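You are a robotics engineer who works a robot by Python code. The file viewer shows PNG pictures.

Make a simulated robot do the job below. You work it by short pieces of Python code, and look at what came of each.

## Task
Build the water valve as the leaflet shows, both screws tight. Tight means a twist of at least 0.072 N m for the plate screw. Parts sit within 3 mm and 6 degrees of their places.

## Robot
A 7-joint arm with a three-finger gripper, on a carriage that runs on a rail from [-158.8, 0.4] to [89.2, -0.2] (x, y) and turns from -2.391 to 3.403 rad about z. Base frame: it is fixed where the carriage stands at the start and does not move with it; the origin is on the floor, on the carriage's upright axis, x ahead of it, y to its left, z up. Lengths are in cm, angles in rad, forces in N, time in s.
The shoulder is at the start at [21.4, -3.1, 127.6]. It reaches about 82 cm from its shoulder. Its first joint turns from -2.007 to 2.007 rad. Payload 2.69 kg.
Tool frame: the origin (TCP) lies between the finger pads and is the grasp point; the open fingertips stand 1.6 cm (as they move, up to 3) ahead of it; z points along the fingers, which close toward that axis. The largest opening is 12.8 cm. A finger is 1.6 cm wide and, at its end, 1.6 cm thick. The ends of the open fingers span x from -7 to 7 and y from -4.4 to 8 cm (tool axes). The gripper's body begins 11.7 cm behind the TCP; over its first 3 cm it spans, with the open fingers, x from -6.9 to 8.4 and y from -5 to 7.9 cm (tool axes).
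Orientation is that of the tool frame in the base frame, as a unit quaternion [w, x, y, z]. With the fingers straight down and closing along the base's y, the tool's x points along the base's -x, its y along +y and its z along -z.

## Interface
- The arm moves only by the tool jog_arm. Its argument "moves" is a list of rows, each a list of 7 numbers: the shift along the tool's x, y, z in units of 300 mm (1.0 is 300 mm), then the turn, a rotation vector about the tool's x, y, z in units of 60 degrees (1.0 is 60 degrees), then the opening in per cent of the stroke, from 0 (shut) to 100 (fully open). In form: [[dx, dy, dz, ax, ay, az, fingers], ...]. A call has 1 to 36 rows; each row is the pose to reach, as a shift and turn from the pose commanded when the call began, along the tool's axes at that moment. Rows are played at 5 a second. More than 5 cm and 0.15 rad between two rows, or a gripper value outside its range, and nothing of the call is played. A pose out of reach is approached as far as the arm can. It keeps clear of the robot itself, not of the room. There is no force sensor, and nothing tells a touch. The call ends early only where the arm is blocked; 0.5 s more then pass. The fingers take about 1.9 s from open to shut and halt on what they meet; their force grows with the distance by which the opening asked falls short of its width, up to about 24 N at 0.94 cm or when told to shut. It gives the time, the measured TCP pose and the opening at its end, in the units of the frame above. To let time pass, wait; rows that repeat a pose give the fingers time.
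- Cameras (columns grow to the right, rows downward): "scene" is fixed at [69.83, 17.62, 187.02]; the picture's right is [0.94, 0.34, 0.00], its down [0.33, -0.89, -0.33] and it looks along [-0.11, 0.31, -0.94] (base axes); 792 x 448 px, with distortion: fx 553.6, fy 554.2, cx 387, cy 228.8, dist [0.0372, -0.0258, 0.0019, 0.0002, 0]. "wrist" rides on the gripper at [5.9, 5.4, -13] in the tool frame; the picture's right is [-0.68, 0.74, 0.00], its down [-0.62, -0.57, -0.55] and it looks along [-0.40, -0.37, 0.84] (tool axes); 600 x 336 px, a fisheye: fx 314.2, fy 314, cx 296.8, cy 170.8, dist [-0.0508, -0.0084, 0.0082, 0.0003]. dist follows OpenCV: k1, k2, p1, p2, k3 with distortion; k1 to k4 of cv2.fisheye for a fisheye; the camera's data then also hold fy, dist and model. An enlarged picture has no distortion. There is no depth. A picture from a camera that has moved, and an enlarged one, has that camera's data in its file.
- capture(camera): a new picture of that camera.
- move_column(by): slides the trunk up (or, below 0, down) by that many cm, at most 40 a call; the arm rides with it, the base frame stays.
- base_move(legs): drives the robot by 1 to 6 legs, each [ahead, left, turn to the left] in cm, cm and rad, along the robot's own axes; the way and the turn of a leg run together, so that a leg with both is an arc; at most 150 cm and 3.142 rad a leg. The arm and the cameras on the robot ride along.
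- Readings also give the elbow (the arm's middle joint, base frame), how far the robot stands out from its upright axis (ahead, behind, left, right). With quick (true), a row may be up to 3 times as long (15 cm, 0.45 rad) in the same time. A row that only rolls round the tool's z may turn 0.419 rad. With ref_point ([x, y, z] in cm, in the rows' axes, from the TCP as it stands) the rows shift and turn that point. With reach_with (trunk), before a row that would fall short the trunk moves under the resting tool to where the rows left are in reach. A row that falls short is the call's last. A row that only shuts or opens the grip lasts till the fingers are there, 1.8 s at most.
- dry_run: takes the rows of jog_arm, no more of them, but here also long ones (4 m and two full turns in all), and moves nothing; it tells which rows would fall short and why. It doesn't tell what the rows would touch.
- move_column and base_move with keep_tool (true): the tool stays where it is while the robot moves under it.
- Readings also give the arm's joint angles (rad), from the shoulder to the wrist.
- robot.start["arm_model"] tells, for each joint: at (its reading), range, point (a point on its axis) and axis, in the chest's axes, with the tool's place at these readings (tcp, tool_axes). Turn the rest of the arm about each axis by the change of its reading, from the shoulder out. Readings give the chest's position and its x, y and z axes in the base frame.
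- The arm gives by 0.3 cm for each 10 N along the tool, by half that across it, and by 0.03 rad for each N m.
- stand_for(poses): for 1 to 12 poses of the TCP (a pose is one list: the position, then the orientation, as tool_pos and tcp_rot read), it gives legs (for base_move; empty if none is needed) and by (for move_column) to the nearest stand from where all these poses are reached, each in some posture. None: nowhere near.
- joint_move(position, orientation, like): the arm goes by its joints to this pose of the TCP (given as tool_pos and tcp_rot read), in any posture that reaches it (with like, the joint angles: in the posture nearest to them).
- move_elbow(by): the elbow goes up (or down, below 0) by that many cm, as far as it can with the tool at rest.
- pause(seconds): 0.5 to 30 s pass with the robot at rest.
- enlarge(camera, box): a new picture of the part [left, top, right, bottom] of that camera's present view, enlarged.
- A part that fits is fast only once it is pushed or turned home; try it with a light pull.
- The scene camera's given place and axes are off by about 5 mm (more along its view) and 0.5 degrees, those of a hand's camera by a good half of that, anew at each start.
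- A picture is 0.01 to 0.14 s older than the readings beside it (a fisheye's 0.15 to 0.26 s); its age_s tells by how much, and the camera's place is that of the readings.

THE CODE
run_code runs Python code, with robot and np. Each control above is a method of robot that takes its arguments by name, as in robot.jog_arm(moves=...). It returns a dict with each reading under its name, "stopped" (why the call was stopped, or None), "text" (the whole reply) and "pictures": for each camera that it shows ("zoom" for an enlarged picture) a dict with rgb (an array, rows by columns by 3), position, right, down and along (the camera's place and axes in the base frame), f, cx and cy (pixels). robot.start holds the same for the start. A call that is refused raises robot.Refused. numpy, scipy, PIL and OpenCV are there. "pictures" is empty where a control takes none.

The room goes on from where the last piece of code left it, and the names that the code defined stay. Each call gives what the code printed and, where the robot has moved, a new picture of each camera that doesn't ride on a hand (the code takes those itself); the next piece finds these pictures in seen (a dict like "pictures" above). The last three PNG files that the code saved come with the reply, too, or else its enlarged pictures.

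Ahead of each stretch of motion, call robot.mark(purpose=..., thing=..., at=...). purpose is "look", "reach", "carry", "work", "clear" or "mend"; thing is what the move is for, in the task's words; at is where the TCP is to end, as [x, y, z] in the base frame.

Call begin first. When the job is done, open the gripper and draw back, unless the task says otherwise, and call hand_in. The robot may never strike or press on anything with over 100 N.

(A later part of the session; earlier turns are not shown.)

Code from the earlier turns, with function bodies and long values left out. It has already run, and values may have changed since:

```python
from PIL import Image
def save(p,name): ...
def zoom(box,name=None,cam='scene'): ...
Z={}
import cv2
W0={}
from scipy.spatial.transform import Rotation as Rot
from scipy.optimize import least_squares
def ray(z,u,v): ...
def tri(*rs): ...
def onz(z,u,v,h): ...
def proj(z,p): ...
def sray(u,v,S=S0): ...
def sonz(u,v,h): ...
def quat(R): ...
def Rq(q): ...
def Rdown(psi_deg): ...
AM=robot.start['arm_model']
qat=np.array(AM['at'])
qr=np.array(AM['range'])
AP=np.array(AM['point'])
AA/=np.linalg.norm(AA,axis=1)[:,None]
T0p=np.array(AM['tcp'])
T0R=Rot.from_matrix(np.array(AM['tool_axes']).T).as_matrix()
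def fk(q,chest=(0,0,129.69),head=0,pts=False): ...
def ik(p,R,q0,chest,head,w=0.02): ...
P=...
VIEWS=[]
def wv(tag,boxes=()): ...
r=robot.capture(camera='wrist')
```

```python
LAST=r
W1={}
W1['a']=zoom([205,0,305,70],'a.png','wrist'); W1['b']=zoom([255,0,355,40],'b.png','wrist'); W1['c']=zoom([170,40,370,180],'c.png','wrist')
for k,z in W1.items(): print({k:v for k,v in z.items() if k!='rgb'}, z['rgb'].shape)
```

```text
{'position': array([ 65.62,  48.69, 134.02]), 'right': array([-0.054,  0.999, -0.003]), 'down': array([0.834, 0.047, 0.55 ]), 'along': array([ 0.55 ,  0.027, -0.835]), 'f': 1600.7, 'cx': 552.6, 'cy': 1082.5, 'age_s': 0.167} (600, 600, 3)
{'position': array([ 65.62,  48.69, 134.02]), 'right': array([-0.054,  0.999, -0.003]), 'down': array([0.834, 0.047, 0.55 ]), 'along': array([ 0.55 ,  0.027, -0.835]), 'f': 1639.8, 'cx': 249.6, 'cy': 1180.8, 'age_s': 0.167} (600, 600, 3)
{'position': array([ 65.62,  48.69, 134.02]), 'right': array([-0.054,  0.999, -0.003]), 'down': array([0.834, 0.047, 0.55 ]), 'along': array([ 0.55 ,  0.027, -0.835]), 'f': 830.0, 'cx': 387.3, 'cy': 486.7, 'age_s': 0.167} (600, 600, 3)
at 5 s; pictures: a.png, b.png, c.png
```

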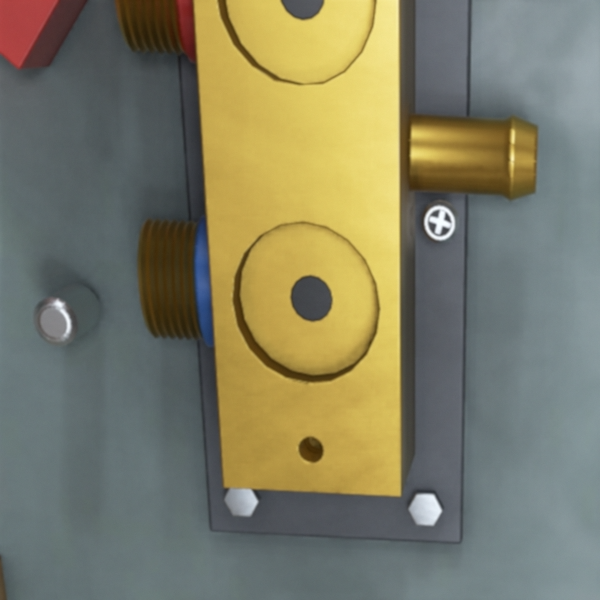

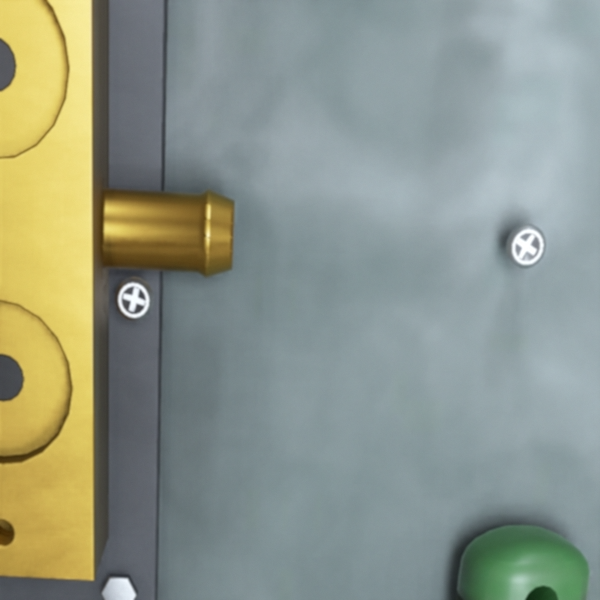

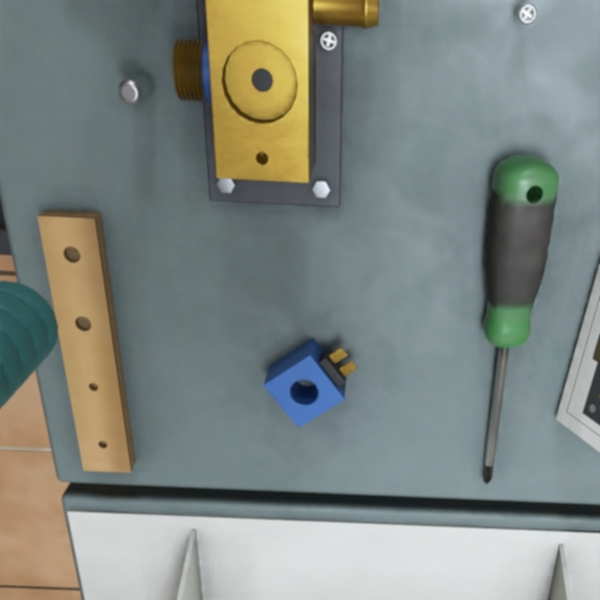

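```python
robot.mark(purpose='reach',thing='diaphragm',at=[73.8,49.1,105])
r=robot.move_column(by=-16); print(r['text']); LAST=r
r=robot.capture(camera='wrist'); save(r['pictures']['wrist'],'w.png')
W2={}
W2['a']=zoom([190,0,350,130],'a.png','wrist'); W2['b']=zoom([200,90,450,260],'b.png','wrist')
for k,z in W2.items(): print({k:v for k,v in z.items() if k!='rgb'}, z['rgb'].shape)
```

```text
t: 7.0
tool_pos: [73.9, 48.86, 105.0]
tcp_rot: [0.0, -0.387, 0.922, 0.0]
gripper_width: 12.81
joint angles: [0.188, -0.593, 0.438, 1.504, -0.405, 1.421, 0.0]
elbow: [65.7, 27.52, 137.98]
trunk travel left (down, up): [-75.3, 23.7]
robot x, y, heading: [42.96, -0.08, 0.795]
stands out: [64.7, 164.0, 168.2, 56.7]
chest position: [43.01, -0.15, 113.69]
chest axes: [[0.6986, 0.7155, 0.0002], [-0.7155, 0.6986, 0.0001], [-0.0001, -0.0002, 1.0]]
{'position': array([ 65.77,  48.54, 118.09]), 'right': array([-0.054,  0.999,  0.002]), 'down': array([0.835, 0.044, 0.548]), 'along': array([ 0.547,  0.031, -0.836]), 'f': 994.8, 'cx': 406.1, 'cy': 690.1, 'age_s': 0.186} (600, 600, 3)
{'position': array([ 65.77,  48.54, 118.09]), 'right': array([-0.054,  0.999,  0.002]), 'down': array([0.835, 0.044, 0.548]), 'along': array([ 0.547,  0.031, -0.836]), 'f': 674.2, 'cx': 223.0, 'cy': 288.8, 'age_s': 0.186} (600, 600, 3)
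at 7 s; pictures: scene, w.png, a.png, b.png
```

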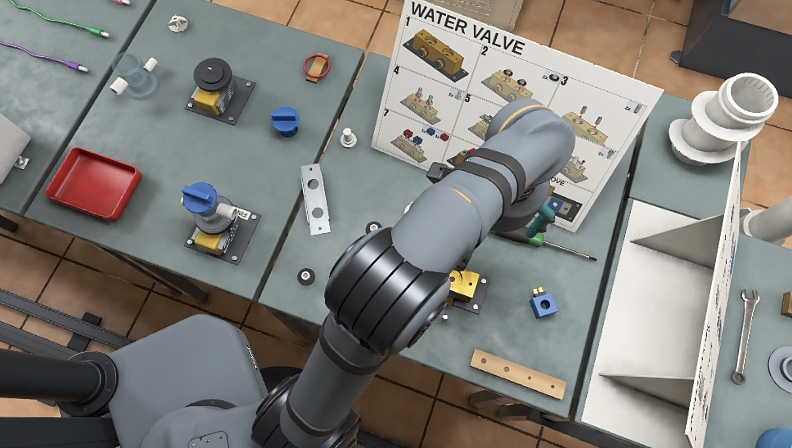

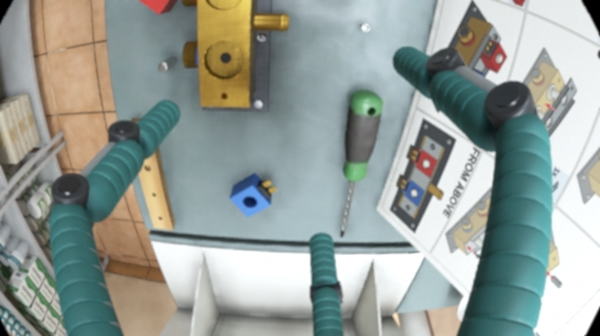

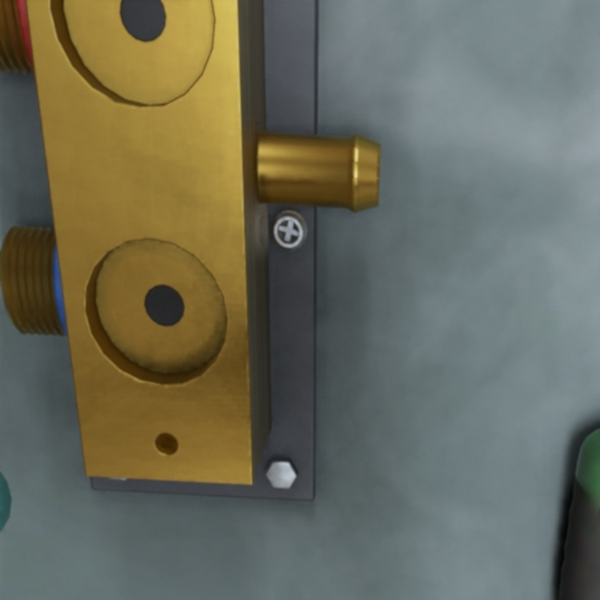

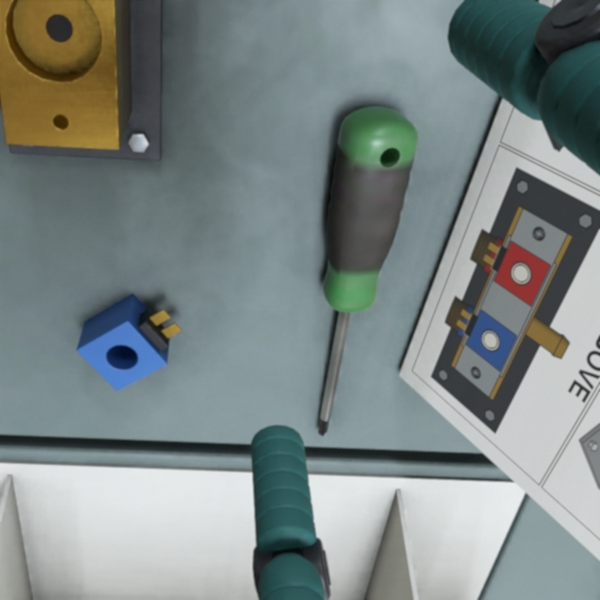

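```python
CMD={'p':np.array([73.85,48.95,105.0]),'R':Rdown(45.55),'g':100.}
LOG=[]
def yaw_of(R): return np.degrees(np.arctan2(-R[1,0],-R[0,0]))
def report(r):
    global LAST
    LAST=r
    p=np.array(r['tool_pos']); R=Rq(r['tcp_rot'])
    e=Rot.from_matrix(R@CMD['R'].T).as_rotvec()
    LOG.append((CMD['p'].copy(),CMD['R'].copy(),p,R,CMD['g'],r['gripper_width'],r['joint angles']))
    print('t',r['t'],'pos',p,'meas-cmd',(p-CMD['p']).round(2),'rot',e.round(3),'yaw %.1f'%yaw_of(R),'gw',r['gripper_width'],'q',np.array(r['joint angles']).round(2),'STOP:' if r['stopped'] else '',r['stopped'] or '')
def torows(poses):
    rows=[]
    for p,R,g in poses:
        d=CMD['R'].T@(p-CMD['p'])/30.
        a=Rot.from_matrix(CMD['R'].T@R).as_rotvec()/np.radians(60)
        rows.append([float(x) for x in np.r_[d,a,np.clip(g,0,100)]])
    return rows
def play(poses,**kw):
    for i in range(0,len(poses),36):
        ch=poses[i:i+36]
        r=robot.jog_arm(moves=torows(ch),**kw)
        CMD.update(p=np.array(ch[-1][0],float),R=ch[-1][1].copy(),g=float(ch[-1][2]))
        report(r)
        if r['stopped']: print(r['text']); break
    return r
def plan(wps,v=3.5,w=0.13,blend=2.0):
    # wps: list of dict(p,R,g,v); smooth path from the commanded pose, corners rounded
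    P=[CMD['p']];Rs=[CMD['R']];G=[CMD['g']];V=[]
    for a in wps:
        P.append(np.array(a.get('p',P[-1]),float));Rs.append(a.get('R',Rs[-1]));G.append(a.get('g',G[-1]));V.append(a.get('v',v))
    D=[];RV=[]
    for i in range(len(wps)):
        rv=Rot.from_matrix(Rs[i].T@Rs[i+1]).as_rotvec()
        if 'roll' in wps[i]: rv=np.array([0,0,wps[i]['roll']])
        RV.append(rv)
        D.append(max(np.linalg.norm(P[i+1]-P[i])/V[i],np.linalg.norm(rv)/w,abs(G[i+1]-G[i])/12.,wps[i].get('n',0),0.3))
    T=np.r_[0,np.cumsum(D)]
    def s(t,i): return np.clip((t-T[i])/D[i],0,1)
    b=blend; n=int(np.ceil(T[-1]+b)); out=[]
    for k in range(1,n+1):
        t=k*(T[-1]+b)/n; ts=np.linspace(t-b,t,21)
        S=[float(np.mean(s(ts,i))) for i in range(len(wps))]
        p=P[0].copy();R=Rs[0].copy();g=G[0]
        for i,x in enumerate(S):
            p=p+x*(P[i+1]-P[i]); R=R@Rot.from_rotvec(x*RV[i]).as_matrix(); g=g+x*(G[i+1]-G[i])
        out.append((p,R,g))
    out[-1]=(P[-1],Rs[-1],G[-1])
    return out
def go(*wps,dry=False,**kw):
    poses=plan(list(wps),**kw)
    if dry: print(len(poses),robot.dry_run(moves=torows(poses[:36]))['text']); return poses
    return play(poses)
def wcap(name='w.png'):
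    p=robot.capture(camera='wrist')['pictures']['wrist']
    if name: save(p,name)
    return p
robot.mark(purpose='reach',thing='diaphragm',at=[55.5,49.7,98])
r=go(dict(p=[55.5,49.7,98],g=25))
F3=wcap()
W3={}
W3['a']=zoom([200,20,400,220],'a.png','wrist'); W3['b']=zoom([130,110,400,300],'b.png','wrist')
```

```text
t 9.3 pos [55.48 49.63 97.81] meas-cmd [-0.02 -0.07 -0.19] rot [-0.005 -0.009 -0.003] yaw 45.4 gw 3.21 q [ 0.   -0.86  0.41  1.88 -0.28  1.    0.6 ]
at 9 s; pictures: scene, w.png, a.png, b.png
```

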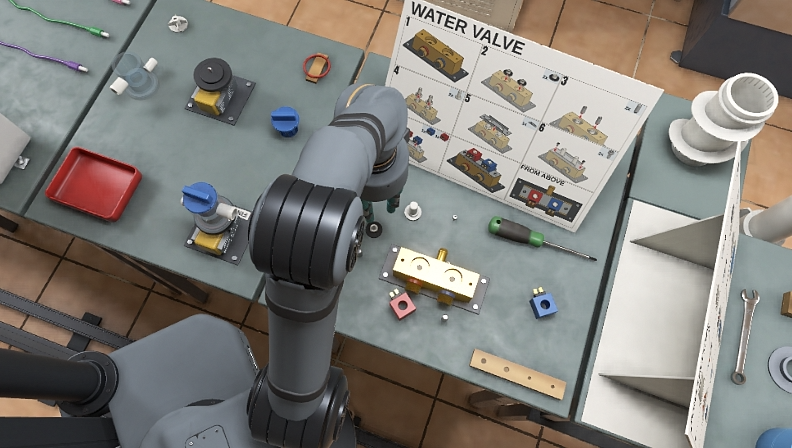

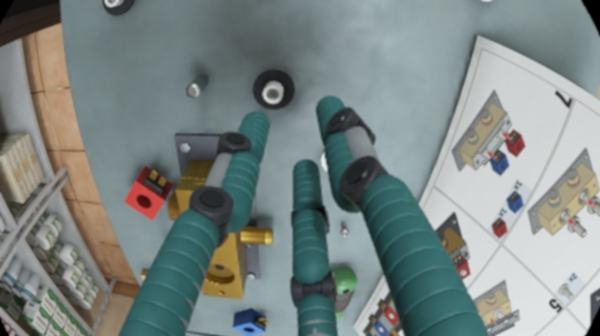

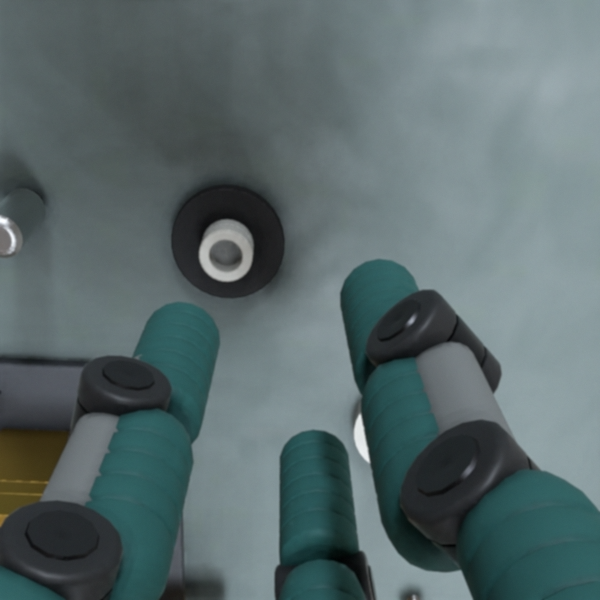

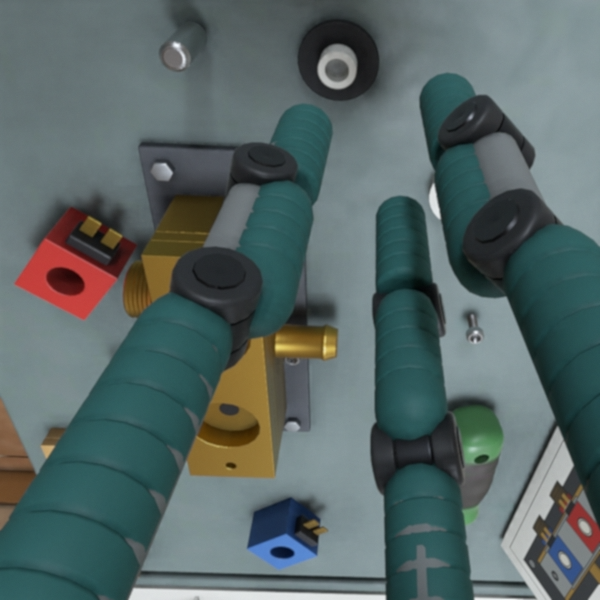

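```python
Z['f3']=zoom([325,180,457,255],'a.png'); W3['f']=zoom([235,85,355,205],'b.png','wrist'); W3['d']=zoom([170,0,310,130],'c.png','wrist')
print({k:v for k,v in W3['f'].items() if k!='rgb'})
```

```text
{'position': array([ 47.3 ,  49.51, 110.83]), 'right': array([-0.052,  0.999, -0.004]), 'down': array([0.831, 0.045, 0.554]), 'along': array([ 0.554,  0.025, -0.832]), 'f': 1502.2, 'cx': 309.2, 'cy': 431.0, 'age_s': 0.176}
at 9 s; pictures: a.png, b.png, c.png
```

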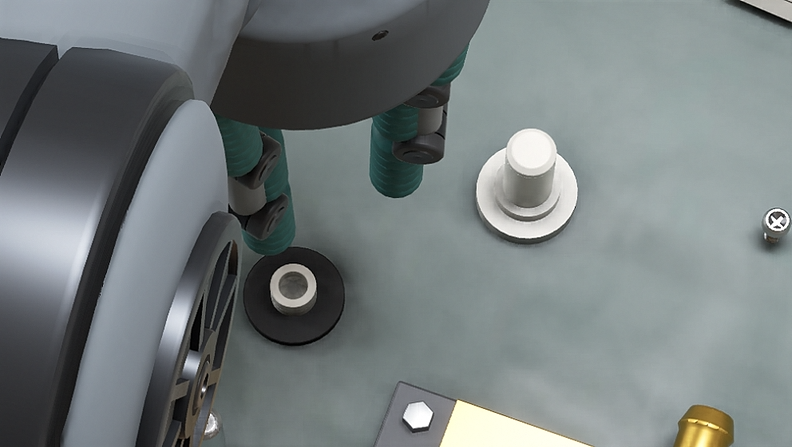

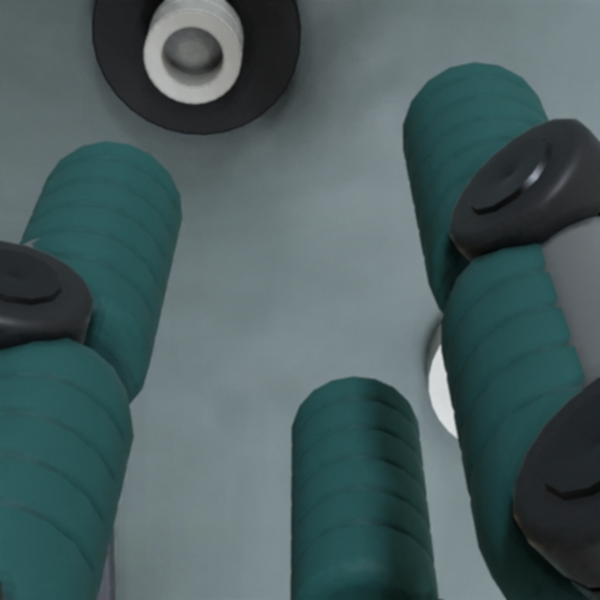

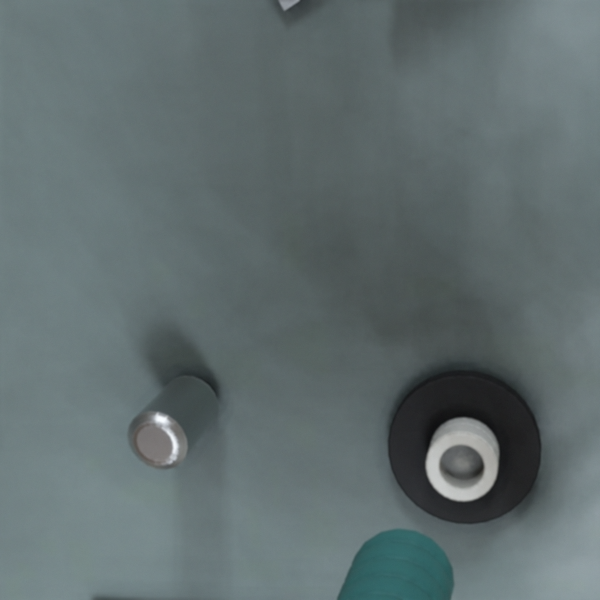

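```python
CAMP=np.array([5.9,5.4,-13.])
# nominal mount from the start readings
p0=robot.start['tool_pos']; 
Ms=[]
def camR(z): return Rot.from_matrix(np.c_[z['right'],z['down'],z['along']]).as_matrix()
for z,q,p in [(W0['a'],[0,0,1,-0.001],[56.68,12.11,120.99]),(W1['a'],[0.001,-0.388,0.922,-0.002],[73.78,49.11,121.03]),(W2['a'],[0,-0.387,0.922,0],[73.9,48.86,105.0]),(W3['a'],LAST['tcp_rot'],LAST['tool_pos'])]:
    R=Rq(q); Ms.append((R.T@(z['position']-np.array(p)),R.T@camR(z))); print(Ms[-1][0],Ms[-1][1].T.ravel())
MP=np.mean([m[0] for m in Ms],0); MR=Rot.from_matrix([m[1] for m in Ms]).mean().as_matrix()
print(MP,MR.T, LAST['tcp_rot'])
def toolview(z,mp=None,mr=None):
    mp=MP if mp is None else mp; mr=MR if mr is None else mr
    return dict(z,position=mp,right=mr[:,0],down=mr[:,1],along=mr[:,2])
def circ(c,r,n=72,R=np.eye(3)):
    t=np.linspace(0,2*np.pi,n,endpoint=False)
    return np.asarray(c,float)+r*(np.cos(t)[:,None]*R[:,0]+np.sin(t)[:,None]*R[:,1])
def draw(z,curves,name,scale=1,pts=()):
    im=z['rgb'].copy()
    if scale!=1: im=cv2.resize(im,None,fx=scale,fy=scale,interpolation=cv2.INTER_CUBIC)
    cols=[(255,0,0),(0,255,0),(255,255,0),(0,255,255),(255,0,255)]
    for i,c in enumerate(curves):
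        uv=(proj(z,c)+0.5)*scale-0.5
        cv2.polylines(im,[np.round(uv*16).astype(np.int32)],True,cols[i%5],1,cv2.LINE_AA,4)
    for u,v in pts: cv2.circle(im,(int(round(((u+.5)*scale-.5)*16)),int(round(((v+.5)*scale-.5)*16))),16,(255,0,255),-1,cv2.LINE_AA,4)
    Image.fromarray(im).save(name)
tv=toolview(W3['f']); cs=[]
for a in [90,210,330]:
    for zt in [1.5,3.0]:
        d=3.21/2+.8; cs.append(circ([d*np.cos(np.radians(a)),d*np.sin(np.radians(a)),zt],.8))
draw(tv,cs,'a.png',1.5)
```

```text
[  5.82    5.604 -12.941] [-0.678  0.735 -0.002 -0.614 -0.569 -0.547 -0.403 -0.37   0.837]
[  6.001   5.483 -13.016] [-0.676  0.737  0.    -0.616 -0.566 -0.548 -0.404 -0.37   0.837]
[  5.923   5.579 -13.09 ] [-0.675  0.738 -0.001 -0.616 -0.565 -0.548 -0.405 -0.369  0.836]
[  5.798   5.613 -13.089] [-0.675  0.738 -0.002 -0.617 -0.565 -0.547 -0.405 -0.368  0.837]
[  5.886   5.57  -13.034] [[-0.676  0.737 -0.001]
 [-0.616 -0.566 -0.548]
 [-0.404 -0.369  0.837]] [0.003, -0.386, 0.923, -0.004]
at 9 s; pictures: a.png
```

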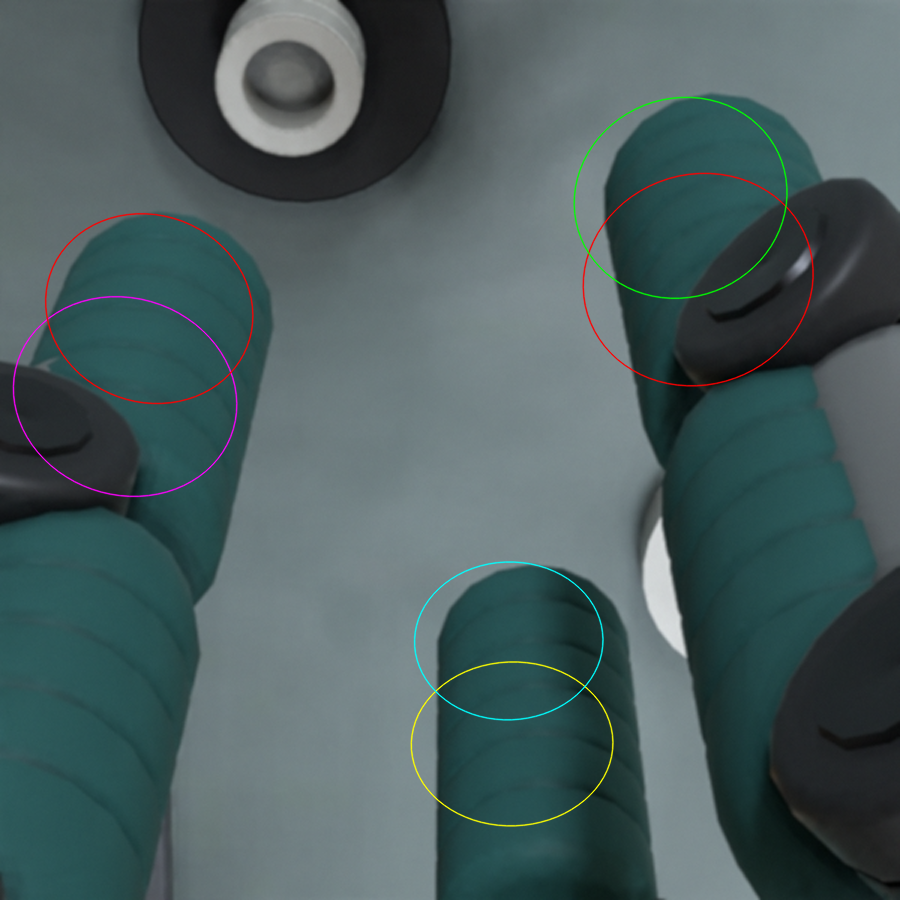

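```python
from scipy.ndimage import map_coordinates, gaussian_filter
def edges(z,P,Pout,k=4,sig=0.8,pol=0,thr=3):
    # strongest colour edge along the image normal at each model point
    im=z.get('_f')
    if im is None: im=z['_f']=gaussian_filter(z['rgb'].astype(float),(sig,sig,0))
    uv=proj(z,P); n=proj(z,Pout)-uv; n/=np.linalg.norm(n,axis=1)[:,None]
    s=np.arange(-k,k+.01,.25); X=uv[:,None]+s[None,:,None]*n[:,None]
    pr=np.stack([map_coordinates(im[...,c],[X[...,1],X[...,0]],order=3 if False else 1,mode='nearest') for c in range(3)],-1)
    g=(pr[:,4:]-pr[:,:-4]); sc=s[2:-2]
    m=np.linalg.norm(g,axis=-1) if pol==0 else np.maximum(pol*g.mean(-1),0)*1.7
    out=[];ok=[]
    H,W=im.shape[:2]
    for i in range(len(P)):
        j=m[i].argmax(); a=max(j-5,0); b=j+6; ww=np.maximum(m[i,a:b]-0.5*m[i,j],0)
        t=(ww*sc[a:b]).sum()/max(ww.sum(),1e-9); out.append(uv[i]+t*n[i])
        ok.append(m[i,j]>thr and 0<j<len(sc)-1 and 2<uv[i,0]<W-3 and 2<uv[i,1]<H-3)
    return np.array(out),np.array(ok),n
def backz(z,uv,h):
    d=z['along']+np.outer((uv[:,0]-z['cx'])/z['f'],z['right'])+np.outer((uv[:,1]-z['cy'])/z['f'],z['down'])
    return z['position']+d*((h-z['position'][2])/d[:,2])[:,None]
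def fitc(z,c,r,k=5,pol=0,arc=None,fixr=False,it=3,thr=3):
    c=np.array(c,float)
    for i in range(it):
        P=circ(c,r,120);Po=circ(c,r*1.02,120)
        if arc is not None:
            a=(np.arange(120)*3-arc[0])%360<=(arc[1]-arc[0]); P=P[a];Po=Po[a]
        uv,ok,n=edges(z,P,Po,k if i==0 else min(k,3),pol=pol,thr=thr)
        Q=backz(z,uv[ok],c[2])[:,:2]; px=np.linalg.norm(c-z['position'])/z['f']
        s=least_squares(lambda x:np.linalg.norm(Q-x[:2],axis=1)-(r if fixr else x[2]),[c[0],c[1],r],loss='cauchy',f_scale=.5*px)
        c[:2]=s.x[:2]; r=r if fixr else s.x[2]
    return c,r,np.median(abs(s.fun))/px,ok.mean()
V={'S'+k:v for k,v in Z.items()}
for i,W in enumerate([W0,W1,W2,W3]):
    for k,v in W.items(): V['%d%s'%(i,k)]=v
H0={'hole':(91.3,.27),'seat':(90.2,.48),'rec':(91.3,1.65),'dia':(87,.65),'scr':(87.7,0),'rack':(86.5,0),'coil':(89,.85)}
picks=[('Sbody','holeL',196,149),('Sbody','holeR',601,291.5),('Sbody','seatL',297.5,194),('Sbody','seatR',491.5,263),('Sbody','recL',299.5,186),('Sbody','recR',495,255),
('Sbody','boltFL',94,237),('Sbody','boltBL',149.5,88.5),('Sbody','boltBR',679,273.5),('Sbody','boltFR',630,427),('Sbody','cBR',656,236),('Sbody','cFR',611,373),('Sbody','cFL',139.5,207),
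('Sred','coilR',257,210),('Sblue','coilB',404,234.5),('Sred','pl2',511,277),('Sm','diaA',85,256),('Sl','diaB',146.5,357),('Sm','tube1',322.5,121),('Sm','scr1',568.5,191),('Sl','pl1',438,221),('Spl','phole',362.5,373.5),
('Srack','rack1',204,156),('Srack','rack2',339,205),('Srack','rack3',475,255.5),('Srack','rack4',612,305.5),('Ssd','sdtip',710,357),
('0a','holeL',282.5,63.5),('0a','holeR',357.5,310),('0a','seatL',288,138.5),('0a','seatR',324.5,253.5),('0a','boltFL',150,87),('0a','boltFR',262,375),('0a','cFL',224,87),('0a','cBR',410,290),('0a','cFR',317,357),('0a','coilR',121,251.5),('0a','coilB',413,476),('0a','pl2',188,365),
('0c','diaA',156,268),('0c','tube1',294,254),('0c','scr1',295,365),('0c','pl1',93,320),('0c','phole',56.5,170),('0c','boltBL',138,372),
('1a','holeR',310.5,449),('1a','seatR',311.5,298),('1a','recR',306.5,301),('1a','boltFR',241,501),('1a','boltBR',425.5,509),('1a','cFR',224,487),('1a','cBR',401,495.5),('1a','scr2',439,222.5),('1a','pl2',53.5,321),
('1b','scr1',526,246),('1c','rack1',72,254.5),('1c','rack2',83,323.5),('1c','rack3',93.5,386.5),('1c','rack4',103,444.5),('1c','coilB',304,391.5),('1c','sdtip',487.5,483),
('2a','holeR',166,443.5),('2a','seatR',164.5,304.5),('2a','seatL',143,16),('2a','recR',156,311),('2a','boltBR',281.5,474),('2a','cFR',86.5,475),('2a','cBR',252,484.5),('2a','scr2',289,231),('2b','coilB',122,356),('2b','sdtip',322.5,435.5),
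('3d','diaA',462,466),('3d','pl1',154,441),('3b','boltBL_',0,0),('3b','boltFL',162,171),('3b','boltBR',292.5,425),('3b','holeR',230.5,465),('3b','seatR',229.5,409.5),('3b','coilR',65.5,281.5),('3b','coilB',282,552),('3b','scr1',476,336),('3b','cBR',276,477),('3b','cFR',189,472.5)]
OBS=[]
for vn,n,u,v in picks:
    if n.endswith('_'): continue
    z=V[vn]
    for k,(h,r0) in H0.items():
        if n.startswith(k) and r0>0:
            c,r,res,ok=fitc(z,onz(z,u,v,h),r0); uv=proj(z,c)
            print(vn,n,c,'r %.3f res %.2f ok %.2f'%(r,res,ok),(uv-[u,v]).round(1))
            if np.linalg.norm(uv-[u,v])<2: u,v=uv
    OBS.append((vn,n,u,v))
```

```text
Sbody holeL [62.895 44.535 91.3  ] r 0.310 res 0.07 ok 1.00 [-0.3 -0. ]
Sbody holeR [75.64  44.539 91.3  ] r 0.310 res 0.08 ok 1.00 [-0.4 -0.2]
Sbody seatL [66.18  44.571 90.2  ] r 0.516 res 0.07 ok 1.00 [-0.2 -0. ]
Sbody seatR [72.351 44.572 90.2  ] r 0.515 res 0.08 ok 1.00 [-0.3 -0.8]
Sbody recL [66.187 44.524 91.3  ] r 1.748 res 0.32 ok 1.00 [-0.5 -0.3]
Sbody recR [72.349 44.527 91.3  ] r 1.748 res 0.26 ok 0.98 [-0.2 -0.5]
Sred coilR [65.577 37.318 89.   ] r 0.885 res 0.19 ok 1.00 [-0.5 -0.5]
Sblue coilB [89.371 46.244 89.   ] r 0.873 res 0.16 ok 1.00 [-0.5 -0.3]
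Sm diaA [55.275 49.873 87.   ] r 0.745 res 0.05 ok 1.00 [-0.9 -1. ]
Sl diaB [46.641 36.752 87.   ] r 0.744 res 0.04 ok 0.97 [-0.3 -1.3]
0a holeL [63.166 44.074 91.3  ] r 0.283 res 0.07 ok 1.00 [-0.4 -0.3]
0a holeR [76.06  44.012 91.3  ] r 0.273 res 0.11 ok 1.00 [-0.5 -0.5]
0a seatL [66.527 44.112 90.2  ] r 0.506 res 0.04 ok 1.00 [-0.3  0.1]
0a seatR [72.779 44.084 90.2  ] r 0.502 res 0.02 ok 1.00 [-0.4  0.5]
0a coilR [65.777 36.699 89.   ] r 0.855 res 0.08 ok 1.00 [-0.9  0.5]
0a coilB [89.814 45.584 89.   ] r 0.833 res 0.12 ok 1.00 [-0.5  0.7]
0c diaA [55.577 49.609 87.   ] r 0.786 res 0.06 ok 1.00 [-0.4  0.3]
1a holeR [74.889 42.913 91.3  ] r 0.307 res 0.12 ok 1.00 [0.2 0.3]
1a seatR [71.559 42.876 90.2  ] r 0.515 res 0.07 ok 1.00 [-0.5  0.3]
1a recR [71.447 42.983 91.3  ] r 1.670 res 0.58 ok 0.93 [ 2.9 -1.2]
1c coilB [88.711 44.742 89.   ] r 0.844 res 0.08 ok 1.00 [-0.3  0.5]
2a holeR [75.495 42.452 91.3  ] r 0.309 res 0.15 ok 1.00 [ 0.2 -0.1]
2a seatR [72.076 42.438 90.2  ] r 0.527 res 0.05 ok 1.00 [-0.6  0.7]
2a seatL [65.628 42.454 90.2  ] r 0.529 res 0.07 ok 0.64 [-0.5 -1.9]
2a recR [71.886 42.546 91.3  ] r 1.651 res 0.53 ok 0.60 [ 2.9 -3.7]
2b coilB [89.598 44.255 89.   ] r 0.855 res 0.11 ok 1.00 [-0.4  1. ]
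3d diaA [55.892 47.909 87.   ] r 0.710 res 0.00 ok 0.02 [-2.6 -0.8]
3b holeR [77.308 42.532 91.3  ] r 0.261 res 0.20 ok 1.00 [ 0.2 -0. ]
3b seatR [73.902 42.494 90.2  ] r 0.515 res 0.15 ok 1.00 [-0.9 -0.7]
3b coilR [66.378 35.084 89.   ] r 0.870 res 0.15 ok 1.00 [-0.3 -0.4]
3b coilB [91.197 44.434 89.   ] r 0.833 res 0.18 ok 1.00 [-0.2  0.2]
at 9 s; pictures: none, as the robot has not moved
```

```python
def corr_w(z,m,n=None):
    # m: mount correction in camera axes (3 shift, 3 turn); n: per-view noise (world shift, turn about TCP)
    C=camR(z); p=np.array(z['position'],float)+C@m[:3]; C2=C@Rot.from_rotvec(m[3:]).as_matrix()
    if n is not None:
        Rn=Rot.from_rotvec(n[3:]).as_matrix(); p=p+n[:3]; C2=Rn@C2
    return dict(z,position=p,right=C2[:,0],down=C2[:,1],along=C2[:,2])
def bundle(OBS,X0=None,verbose=True):
    names=sorted({o[1] for o in OBS}); grp=sorted({o[0][:-1] for o in OBS if o[0][0]!='S'})
    P0=[]
    for n in names:
        rs=[ray(V[o[0]],o[2],o[3]) for o in OBS if o[1]==n]
        P0.append(tri(*rs)[0] if len(rs)>1 else rs[0][0]+rs[0][1]*(88.8-rs[0][0][2])/rs[0][1][2])
    P0=np.array(P0)
    def unpack(x): return x[:6],x[6:12],x[12:12+6*len(grp)].reshape(-1,6),x[12+6*len(grp):].reshape(-1,3)
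    vs=sorted({o[0] for o in OBS})
    def f(x):
        ms,mw,N,P=unpack(x); res=[]
        Zc={v:(corr_w(V[v],ms) if v[0]=='S' else corr_w(V[v],mw,N[grp.index(v[:-1])])) for v in vs}
        for vn,n,u,v in OBS: res+=list((proj(Zc[vn],P[names.index(n)])-[u,v])/0.7)
        res+=list(ms/np.array([.4,.4,.7,.007,.007,.007]))+list(mw/np.array([.2,.2,.3,.004,.004,.004]))+list((N/np.array([.06]*3+[.0015]*3)).ravel())
        res+=list(((P-P0)/20).ravel())
        return np.array(res)
    s=least_squares(f,np.r_[np.zeros(12+6*len(grp)),P0.ravel()],loss='soft_l1',f_scale=2,x_scale='jac')
    ms,mw,N,P=unpack(s.x); sd=np.sqrt(np.diag(np.linalg.inv(s.jac.T@s.jac)))
    if verbose:
        print('scene',ms,'\nwrist',mw,'sd',sd[6:12]); print(dict(zip(grp,N.round(3).tolist())))
        for n,p,e in zip(names,P,unpack(sd)[3]): print(n,p,e.round(2))
        e=s.fun[:2*len(OBS)].reshape(-1,2)*.7
        print('rms',e.std(),[(o[0],o[1],x.round(1)) for o,x in zip(OBS,e) if np.linalg.norm(x)>1.6])
    return ms,mw,dict(zip(grp,N)),dict(zip(names,P))
OBS=[o if (o[0],o[1])!=('3d','diaA') else ('3d','diaA',461.5,465.5) for o in OBS]
ms,mw,NV,PT=bundle(OBS)
```

```text
scene [-0.696  0.114  0.567 -0.009 -0.001 -0.   ] 
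wrist [-0.221  0.138  0.079 -0.002  0.001 -0.001] sd [0.151 0.171 0.246 0.002 0.003 0.002]
{'0': [-0.027, 0.009, 0.051, 0.002, 0.0, 0.002], '1': [0.166, -0.046, -0.04, -0.0, -0.002, -0.006], '2': [-0.053, 0.148, -0.043, 0.001, 0.001, 0.001], '3': [-0.011, -0.061, 0.037, -0.001, -0.001, -0.0]}
boltBL [60.296 45.313 88.912] [0.17 0.17 0.33]
boltBR [77.308 45.381 88.821] [0.2  0.19 0.3 ]
boltFL [60.308 40.353 88.928] [0.17 0.16 0.3 ]
boltFR [77.306 40.37  88.944] [0.21 0.19 0.3 ]
cBR [75.979 45.057 93.022] [0.2  0.19 0.29]
cFL [61.631 40.609 93.24 ] [0.17 0.16 0.3 ]
cFR [75.972 40.704 93.022] [0.2  0.19 0.29]
coilB [88.379 44.557 90.657] [0.23 0.22 0.31]
coilR [65.187 35.861 90.69 ] [0.18 0.17 0.29]
diaA [55.251 47.829 89.429] [0.16 0.16 0.3 ]
diaB [46.708 35.285 88.673] [ 4.41  3.5  19.19]
holeL [62.578 42.84  93.111] [0.17 0.16 0.3 ]
holeR [74.982 42.87  93.061] [0.2  0.19 0.29]
phole [45.75  44.502 88.551] [0.15 0.16 0.34]
pl1 [54.492 42.317 91.101] [0.15 0.15 0.29]
pl2 [72.738 36.43  91.091] [0.2  0.18 0.3 ]
rack1 [81.304 31.863 89.372] [0.22 0.2  0.32]
rack2 [85.298 31.872 89.423] [0.23 0.21 0.32]
rack3 [89.312 31.868 89.383] [0.24 0.22 0.32]
rack4 [93.296 31.877 89.426] [0.26 0.23 0.33]
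recL [65.608 44.09  88.507] [ 0.72  5.25 19.29]
recR [71.729 42.869 92.983] [0.19 0.18 0.29]
scr1 [68.712 54.981 89.507] [0.19 0.18 0.3 ]
scr2 [70.271 45.747 89.731] [0.2  0.18 0.53]
sdtip [95.517 56.322 88.594] [0.26 0.25 0.33]
seatL [65.781 42.862 92.093] [0.18 0.17 0.29]
seatR [71.778 42.863 92.106] [0.19 0.18 0.29]
tube1 [60.967 53.561 92.087] [0.17 0.18 0.31]
rms 0.44471537088455443 [('Sbody', 'cBR', array([-0.1, -1.7])), ('0a', 'cBR', array([-0.5,  1.6])), ('3b', 'cFR', array([1.5, 1.6]))]
at 9 s; pictures: none, as the robot has not moved
```

```python
MP2=MP+MR@mw[:3]; MR2=MR@Rot.from_rotvec(mw[3:]).as_matrix(); print(MP2)
def cyl_sil(cam,c,r,z0,z1,n=14,R=np.eye(3)):
    # silhouette lines of a cylinder (axis R[:,2]) and outward offsets
    ax=R[:,2]; v=cam-np.asarray(c,float); v=v-ax*(v@ax); D=np.linalg.norm(v); u=v/D; w=np.cross(ax,u); a=np.arccos(r/D)
    P=[];O=[]
    for sg in (1,-1):
        nn=np.cos(a)*u+sg*np.sin(a)*w
        for t in np.linspace(z0,z1,n): P.append(c+ax*t+r*nn); O.append(c+ax*t+(r+.03)*nn)
    return np.array(P),np.array(O)
def arc_pts(cam,c,r,near=True,n=30,half=80,R=np.eye(3)):
    ax=R[:,2]; v=cam-np.asarray(c,float); v=v-ax*(v@ax); u=v/np.linalg.norm(v); w=np.cross(ax,u)
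    if not near: u=-u
    t=np.radians(np.linspace(-half,half,n)); nn=np.cos(t)[:,None]*u+np.sin(t)[:,None]*w
    return c+r*nn,c+(r+.03)*nn
def fit_model(zs,model,x0,ks=(8,4,2.5),prior=None,thr=3,fs=.5):
    x=np.array(x0,float)
    for k in ks:
        D=[]
        for i,z in enumerate(zs):
            P,O=model(x,i); D.append(edges(z,P,O,k,thr=thr))
        def f(x):
            r=[]
            for i,z in enumerate(zs):
                P,O=model(x,i); uv,ok,n=D[i]; r.append((((proj(z,P)-uv)*n).sum(1))[ok])
            if prior is not None: r.append((x-np.array(x0))/np.array(prior))
            return np.concatenate(r)
        s=least_squares(f,x,loss='cauchy',f_scale=fs if k<5 else 1.5,x_scale='jac'); x=s.x
    try: sd=np.sqrt(np.diag(np.linalg.inv(s.jac.T@s.jac)))*.5
    except Exception: sd=None
    return x,sd,float(np.median(abs(s.fun))),D
def showfit(z,P,name,scale=1.5,D=None):
    im=cv2.resize(z['rgb'],None,fx=scale,fy=scale,interpolation=cv2.INTER_CUBIC)
    for u,v in (proj(z,P)+.5)*scale-.5: cv2.circle(im,(int(u*16),int(v*16)),14,(255,0,0),-1,cv2.LINE_AA,4)
    Image.fromarray(im).save(name)
tv=toolview(W3['f'],MP2,MR2)
def fm(x,i,gw=3.21):
    P=[];O=[]
    for a in [90,210,330]:
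        a=np.radians(a)+x[5]; e=np.array([np.cos(a),np.sin(a),0]); c=x[:3]+x[4]*e
        R=Rot.from_rotvec(np.cross([0,0,1],e)*x[6]).as_matrix()
        for p,o in (arc_pts(MP2,c,x[3]-x[7],R=R,half=65),cyl_sil(MP2,c,x[3],-1.0 if abs(a-3.66)>.5 else -2.5,-.4,R=R,n=8)): P.append(p);O.append(o)
    return np.vstack(P),np.vstack(O)
x,sd,res,D=fit_model([tv],fm,[0,0,3,.8,2.405,0,0,0],prior=[5,5,5,1,1,1,1,1]); print(x,sd,res)
showfit(tv,fm(x,0)[0],'a.png')
```

```text
[  5.918   5.299 -13.043]
[-0.054 -0.06   3.416  0.798  2.398 -0.002 -0.024  0.159] [0.674 0.605 1.859 0.09  0.271 0.001 0.004 0.019] 0.15485192813529547
at 9 s; pictures: a.png
```

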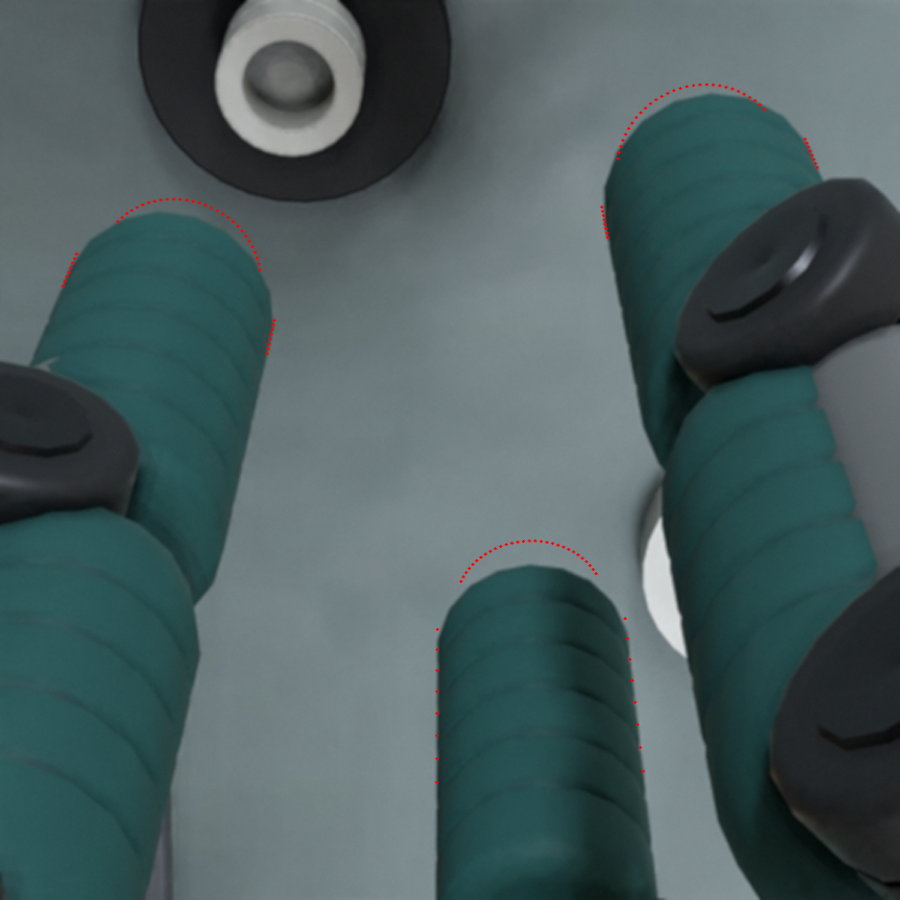

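```python
def tealview(z):
    a=z['rgb'].astype(float); t=(a[...,1]-a[...,0])/(a[...,1]+a[...,0]+10)
    m=np.clip(t*500,0,255); return dict(z,rgb=np.repeat(m[...,None],3,2).astype(np.uint8),_f=None)
tv=toolview(W3['f'],MP2,MR2); tt=tealview(tv)
def fm(x,i):
    P=[];O=[]
    for a in [90,210,330]:
        far=a==210
        a=np.radians(a)+x[4]; e=np.array([np.cos(a),np.sin(a),0]); c=x[:3]+2.405*e
        R=Rot.from_rotvec(np.cross([0,0,1],e)*x[5]).as_matrix()
        for p,o in (arc_pts(MP2,c,x[3]-x[6],R=R,half=65),cyl_sil(MP2,c,x[3],-2.5 if far else -1.0,-.4,R=R,n=12)): P.append(p);O.append(o)
    return np.vstack(P),np.vstack(O)
x,sd,res,D=fit_model([tt],fm,[0,0,3,.8,0,0,0],prior=[1,1,1,1,1,1,1],ks=(14,8,4,3),thr=10); print(x,sd,res)
showfit(tv,fm(x,0)[0],'a.png')
Z['dA']=zoom([352,217,396,242],'b.png')
```

```text
[-0.038 -0.045  2.769  0.787 -0.001 -0.027  0.027] [0.004 0.004 0.013 0.001 0.    0.003 0.003] 0.25065258881341024
at 9 s; pictures: a.png, b.png
```

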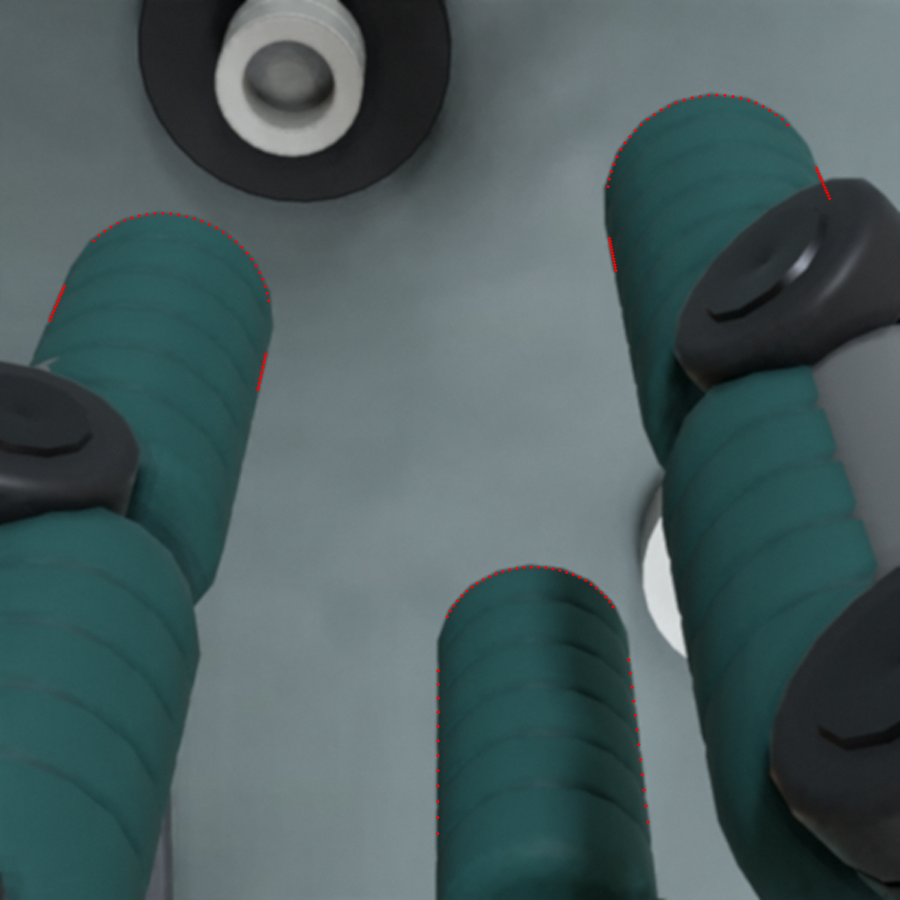

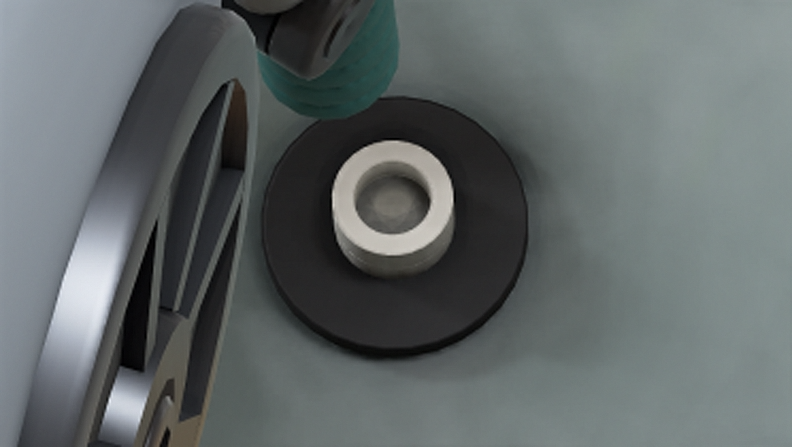

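```python
def CV(vn): return corr_w(V[vn],ms) if vn[0]=='S' else corr_w(V[vn],mw,NV[vn[:-1]])
def SC(z): return corr_w(z,ms)
def cat(*L): return np.vstack([l[0] for l in L]),np.vstack([l[1] for l in L])
def ring(c,r,n=60,R=np.eye(3)): return circ(c,r,n,R),circ(c,r+.03,n,R)
V['SdA']=Z['dA']
zs=[CV('SdA'),CV('3f'),CV('3a'),CV('0c')]
ez=np.array([0,0,1.])
def dm(x,i):
    c=x[:3]+(np.r_[x[8+2*(i-1):10+2*(i-1)],0] if i else 0); cam=zs[i]['position']
    return cat(ring(c,x[3]),ring(c,x[4]),arc_pts(cam,c-ez*x[5],x[6],near=False),arc_pts(cam,c-ez*x[7],x[6],near=True),arc_pts(cam,c-ez*x[5],x[3],near=True,half=60))
x,sd,res,D=fit_model(zs,dm,np.r_[PT['diaA'],.72,.45,.9,1.55,1.2,np.zeros(6)],prior=[1,1,.01]+[1]*5+[.05]*6); print(x,sd,res)
showfit(zs[0],dm(x,0)[0],'a.png',1)
Z['pl1']=zoom([337,240,381,265],'b.png'); Z['scr1']=zoom([433,205,477,230],'c.png')
```

```text
[55.262 47.82  89.429  0.721  0.453  0.878  1.589  1.219  0.006  0.005  0.003 -0.001 -0.02  -0.005] [0.001 0.002 0.005 0.001 0.001 0.006 0.002 0.01  0.003 0.003 0.003 0.003 0.007 0.005] 0.25668859434368646
at 9 s; pictures: a.png, b.png, c.png
```

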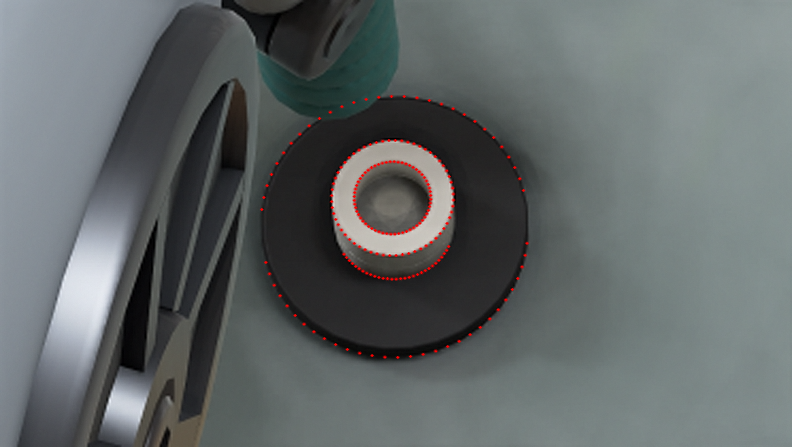

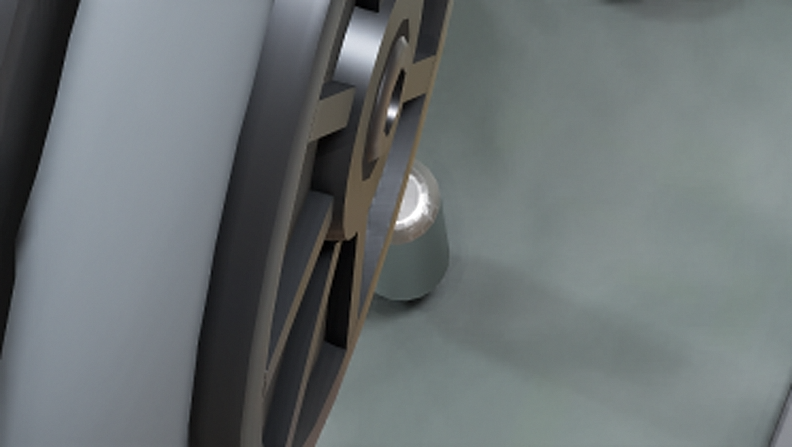

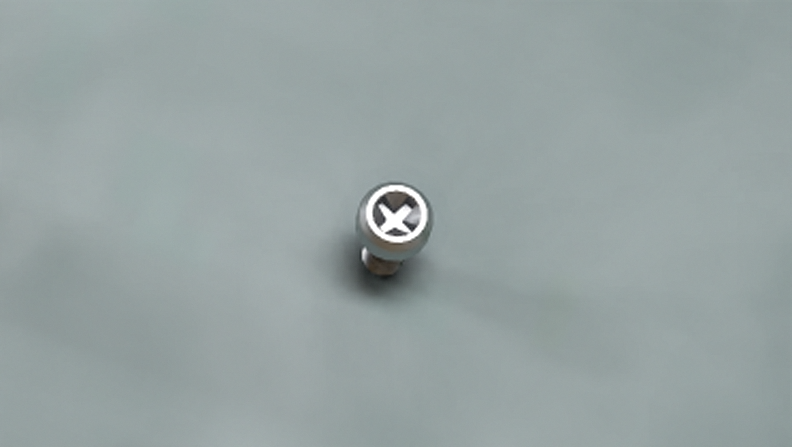

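```python
def tool_of(z):
    R=camR(z)@MR.T; return np.array(z['position'])-R@MP,R
def WC(z): return corr_w(z,mw)
def pct(w): return w/12.81*100
print(tool_of(W3['f'])[0],CMD['p'])
robot.mark(purpose='reach',thing='diaphragm',at=[55.26,47.85,91.55])
r=go(dict(p=[55.28,47.92,94.5],g=pct(2.8)),dict(p=[55.28,47.92,91.72],v=1.5))
G1=zoom([247,90,347,190],'a.png','wrist'); print(tool_of(G1)[0])
```

```text
[55.504 49.743 97.861] [55.5 49.7 98. ]
t 10.6 pos [55.28 47.88 91.63] meas-cmd [ 0.   -0.04 -0.09] rot [-0.005 -0.009 -0.   ] yaw 45.5 gw 2.76 q [ 0.04 -0.92  0.52  2.03 -0.19  0.7   0.71]  
[55.374 47.74  91.458]
at 11 s; pictures: scene, a.png
```

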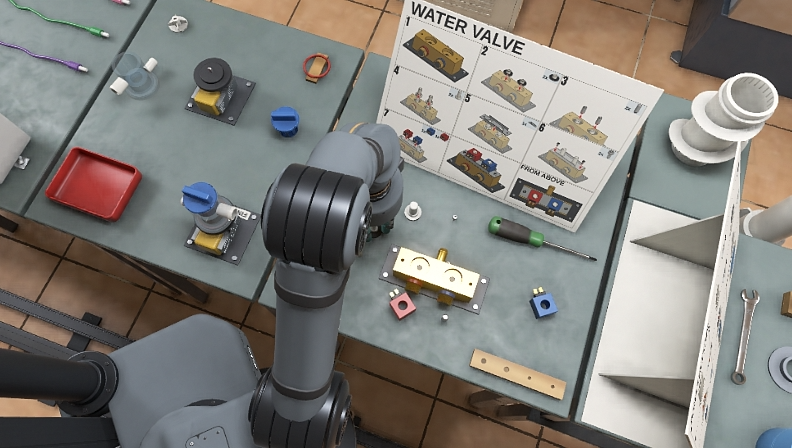

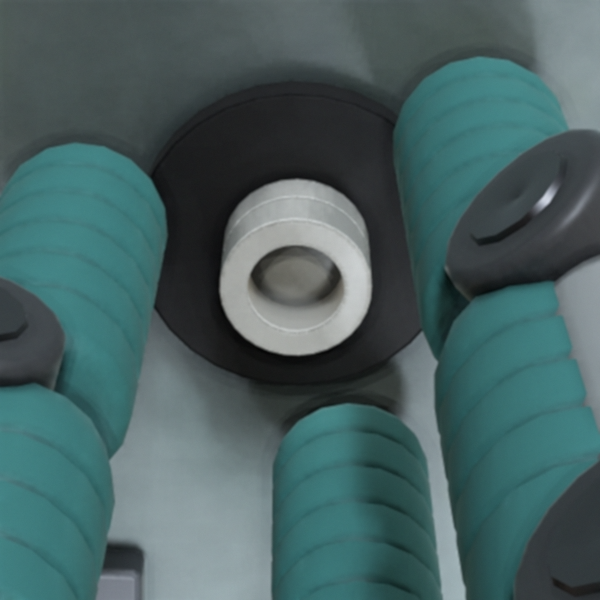

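```python
def TV(z): return toolview(z,MP2,MR2)
def dia_model(c,cam,R=np.eye(3),disc=True):
    ax=R[:,2]  # points down, from hub top to the disc
    L=[ring(c,.453,R=R),arc_pts(cam,c,.721,near=False,R=R,half=90),arc_pts(cam,c,.721,near=True,R=R),arc_pts(cam,c+ax*.88,.721,near=True,half=60,R=R)]
    if disc: L+=[arc_pts(cam,c+ax*1.2,1.589,near=True,half=45,R=R),arc_pts(cam,c+ax*.88,1.589,near=False,half=45,R=R)]
    return cat(*L)
tv=TV(G1); o,d=ray(tv,296,286); c0=o+d*(2.15-o[2])/d[2]
x,sd,res,D=fit_model([tv],lambda x,i:dia_model(x[:3],MP2),c0); print(c0,x,sd,res)
showfit(tv,dia_model(x[:3],MP2)[0],'a.png',1)
def fit_fingers(z,gw,z0=2.7):
    tv=TV(z); tt=tealview(tv)
    def fm(x,i):
        L=[]
        for a in [90,210,330]:
            a=np.radians(a); e=np.array([np.cos(a),np.sin(a),0]); c=x[:3]+(gw/2+.8)*e
            L.append(arc_pts(MP2,c,.76,half=65))
        return cat(*L)
    x,sd,res,D=fit_model([tt],fm,[0,0,z0],ks=(14,8,4,3),thr=10); return x,res
print(fit_fingers(G1,2.76),fit_fingers(W3['f'],3.21))
```

```text
[0.198 0.075 2.15 ] [ 0.116 -0.006  2.338] [0.004 0.003 0.01 ] 0.354380988282095
(array([-0.015, -0.022,  2.727]), 0.43465394786314654) (array([-0.019, -0.027,  2.708]), 0.27824424181721497)
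at 11 s; pictures: a.png
```

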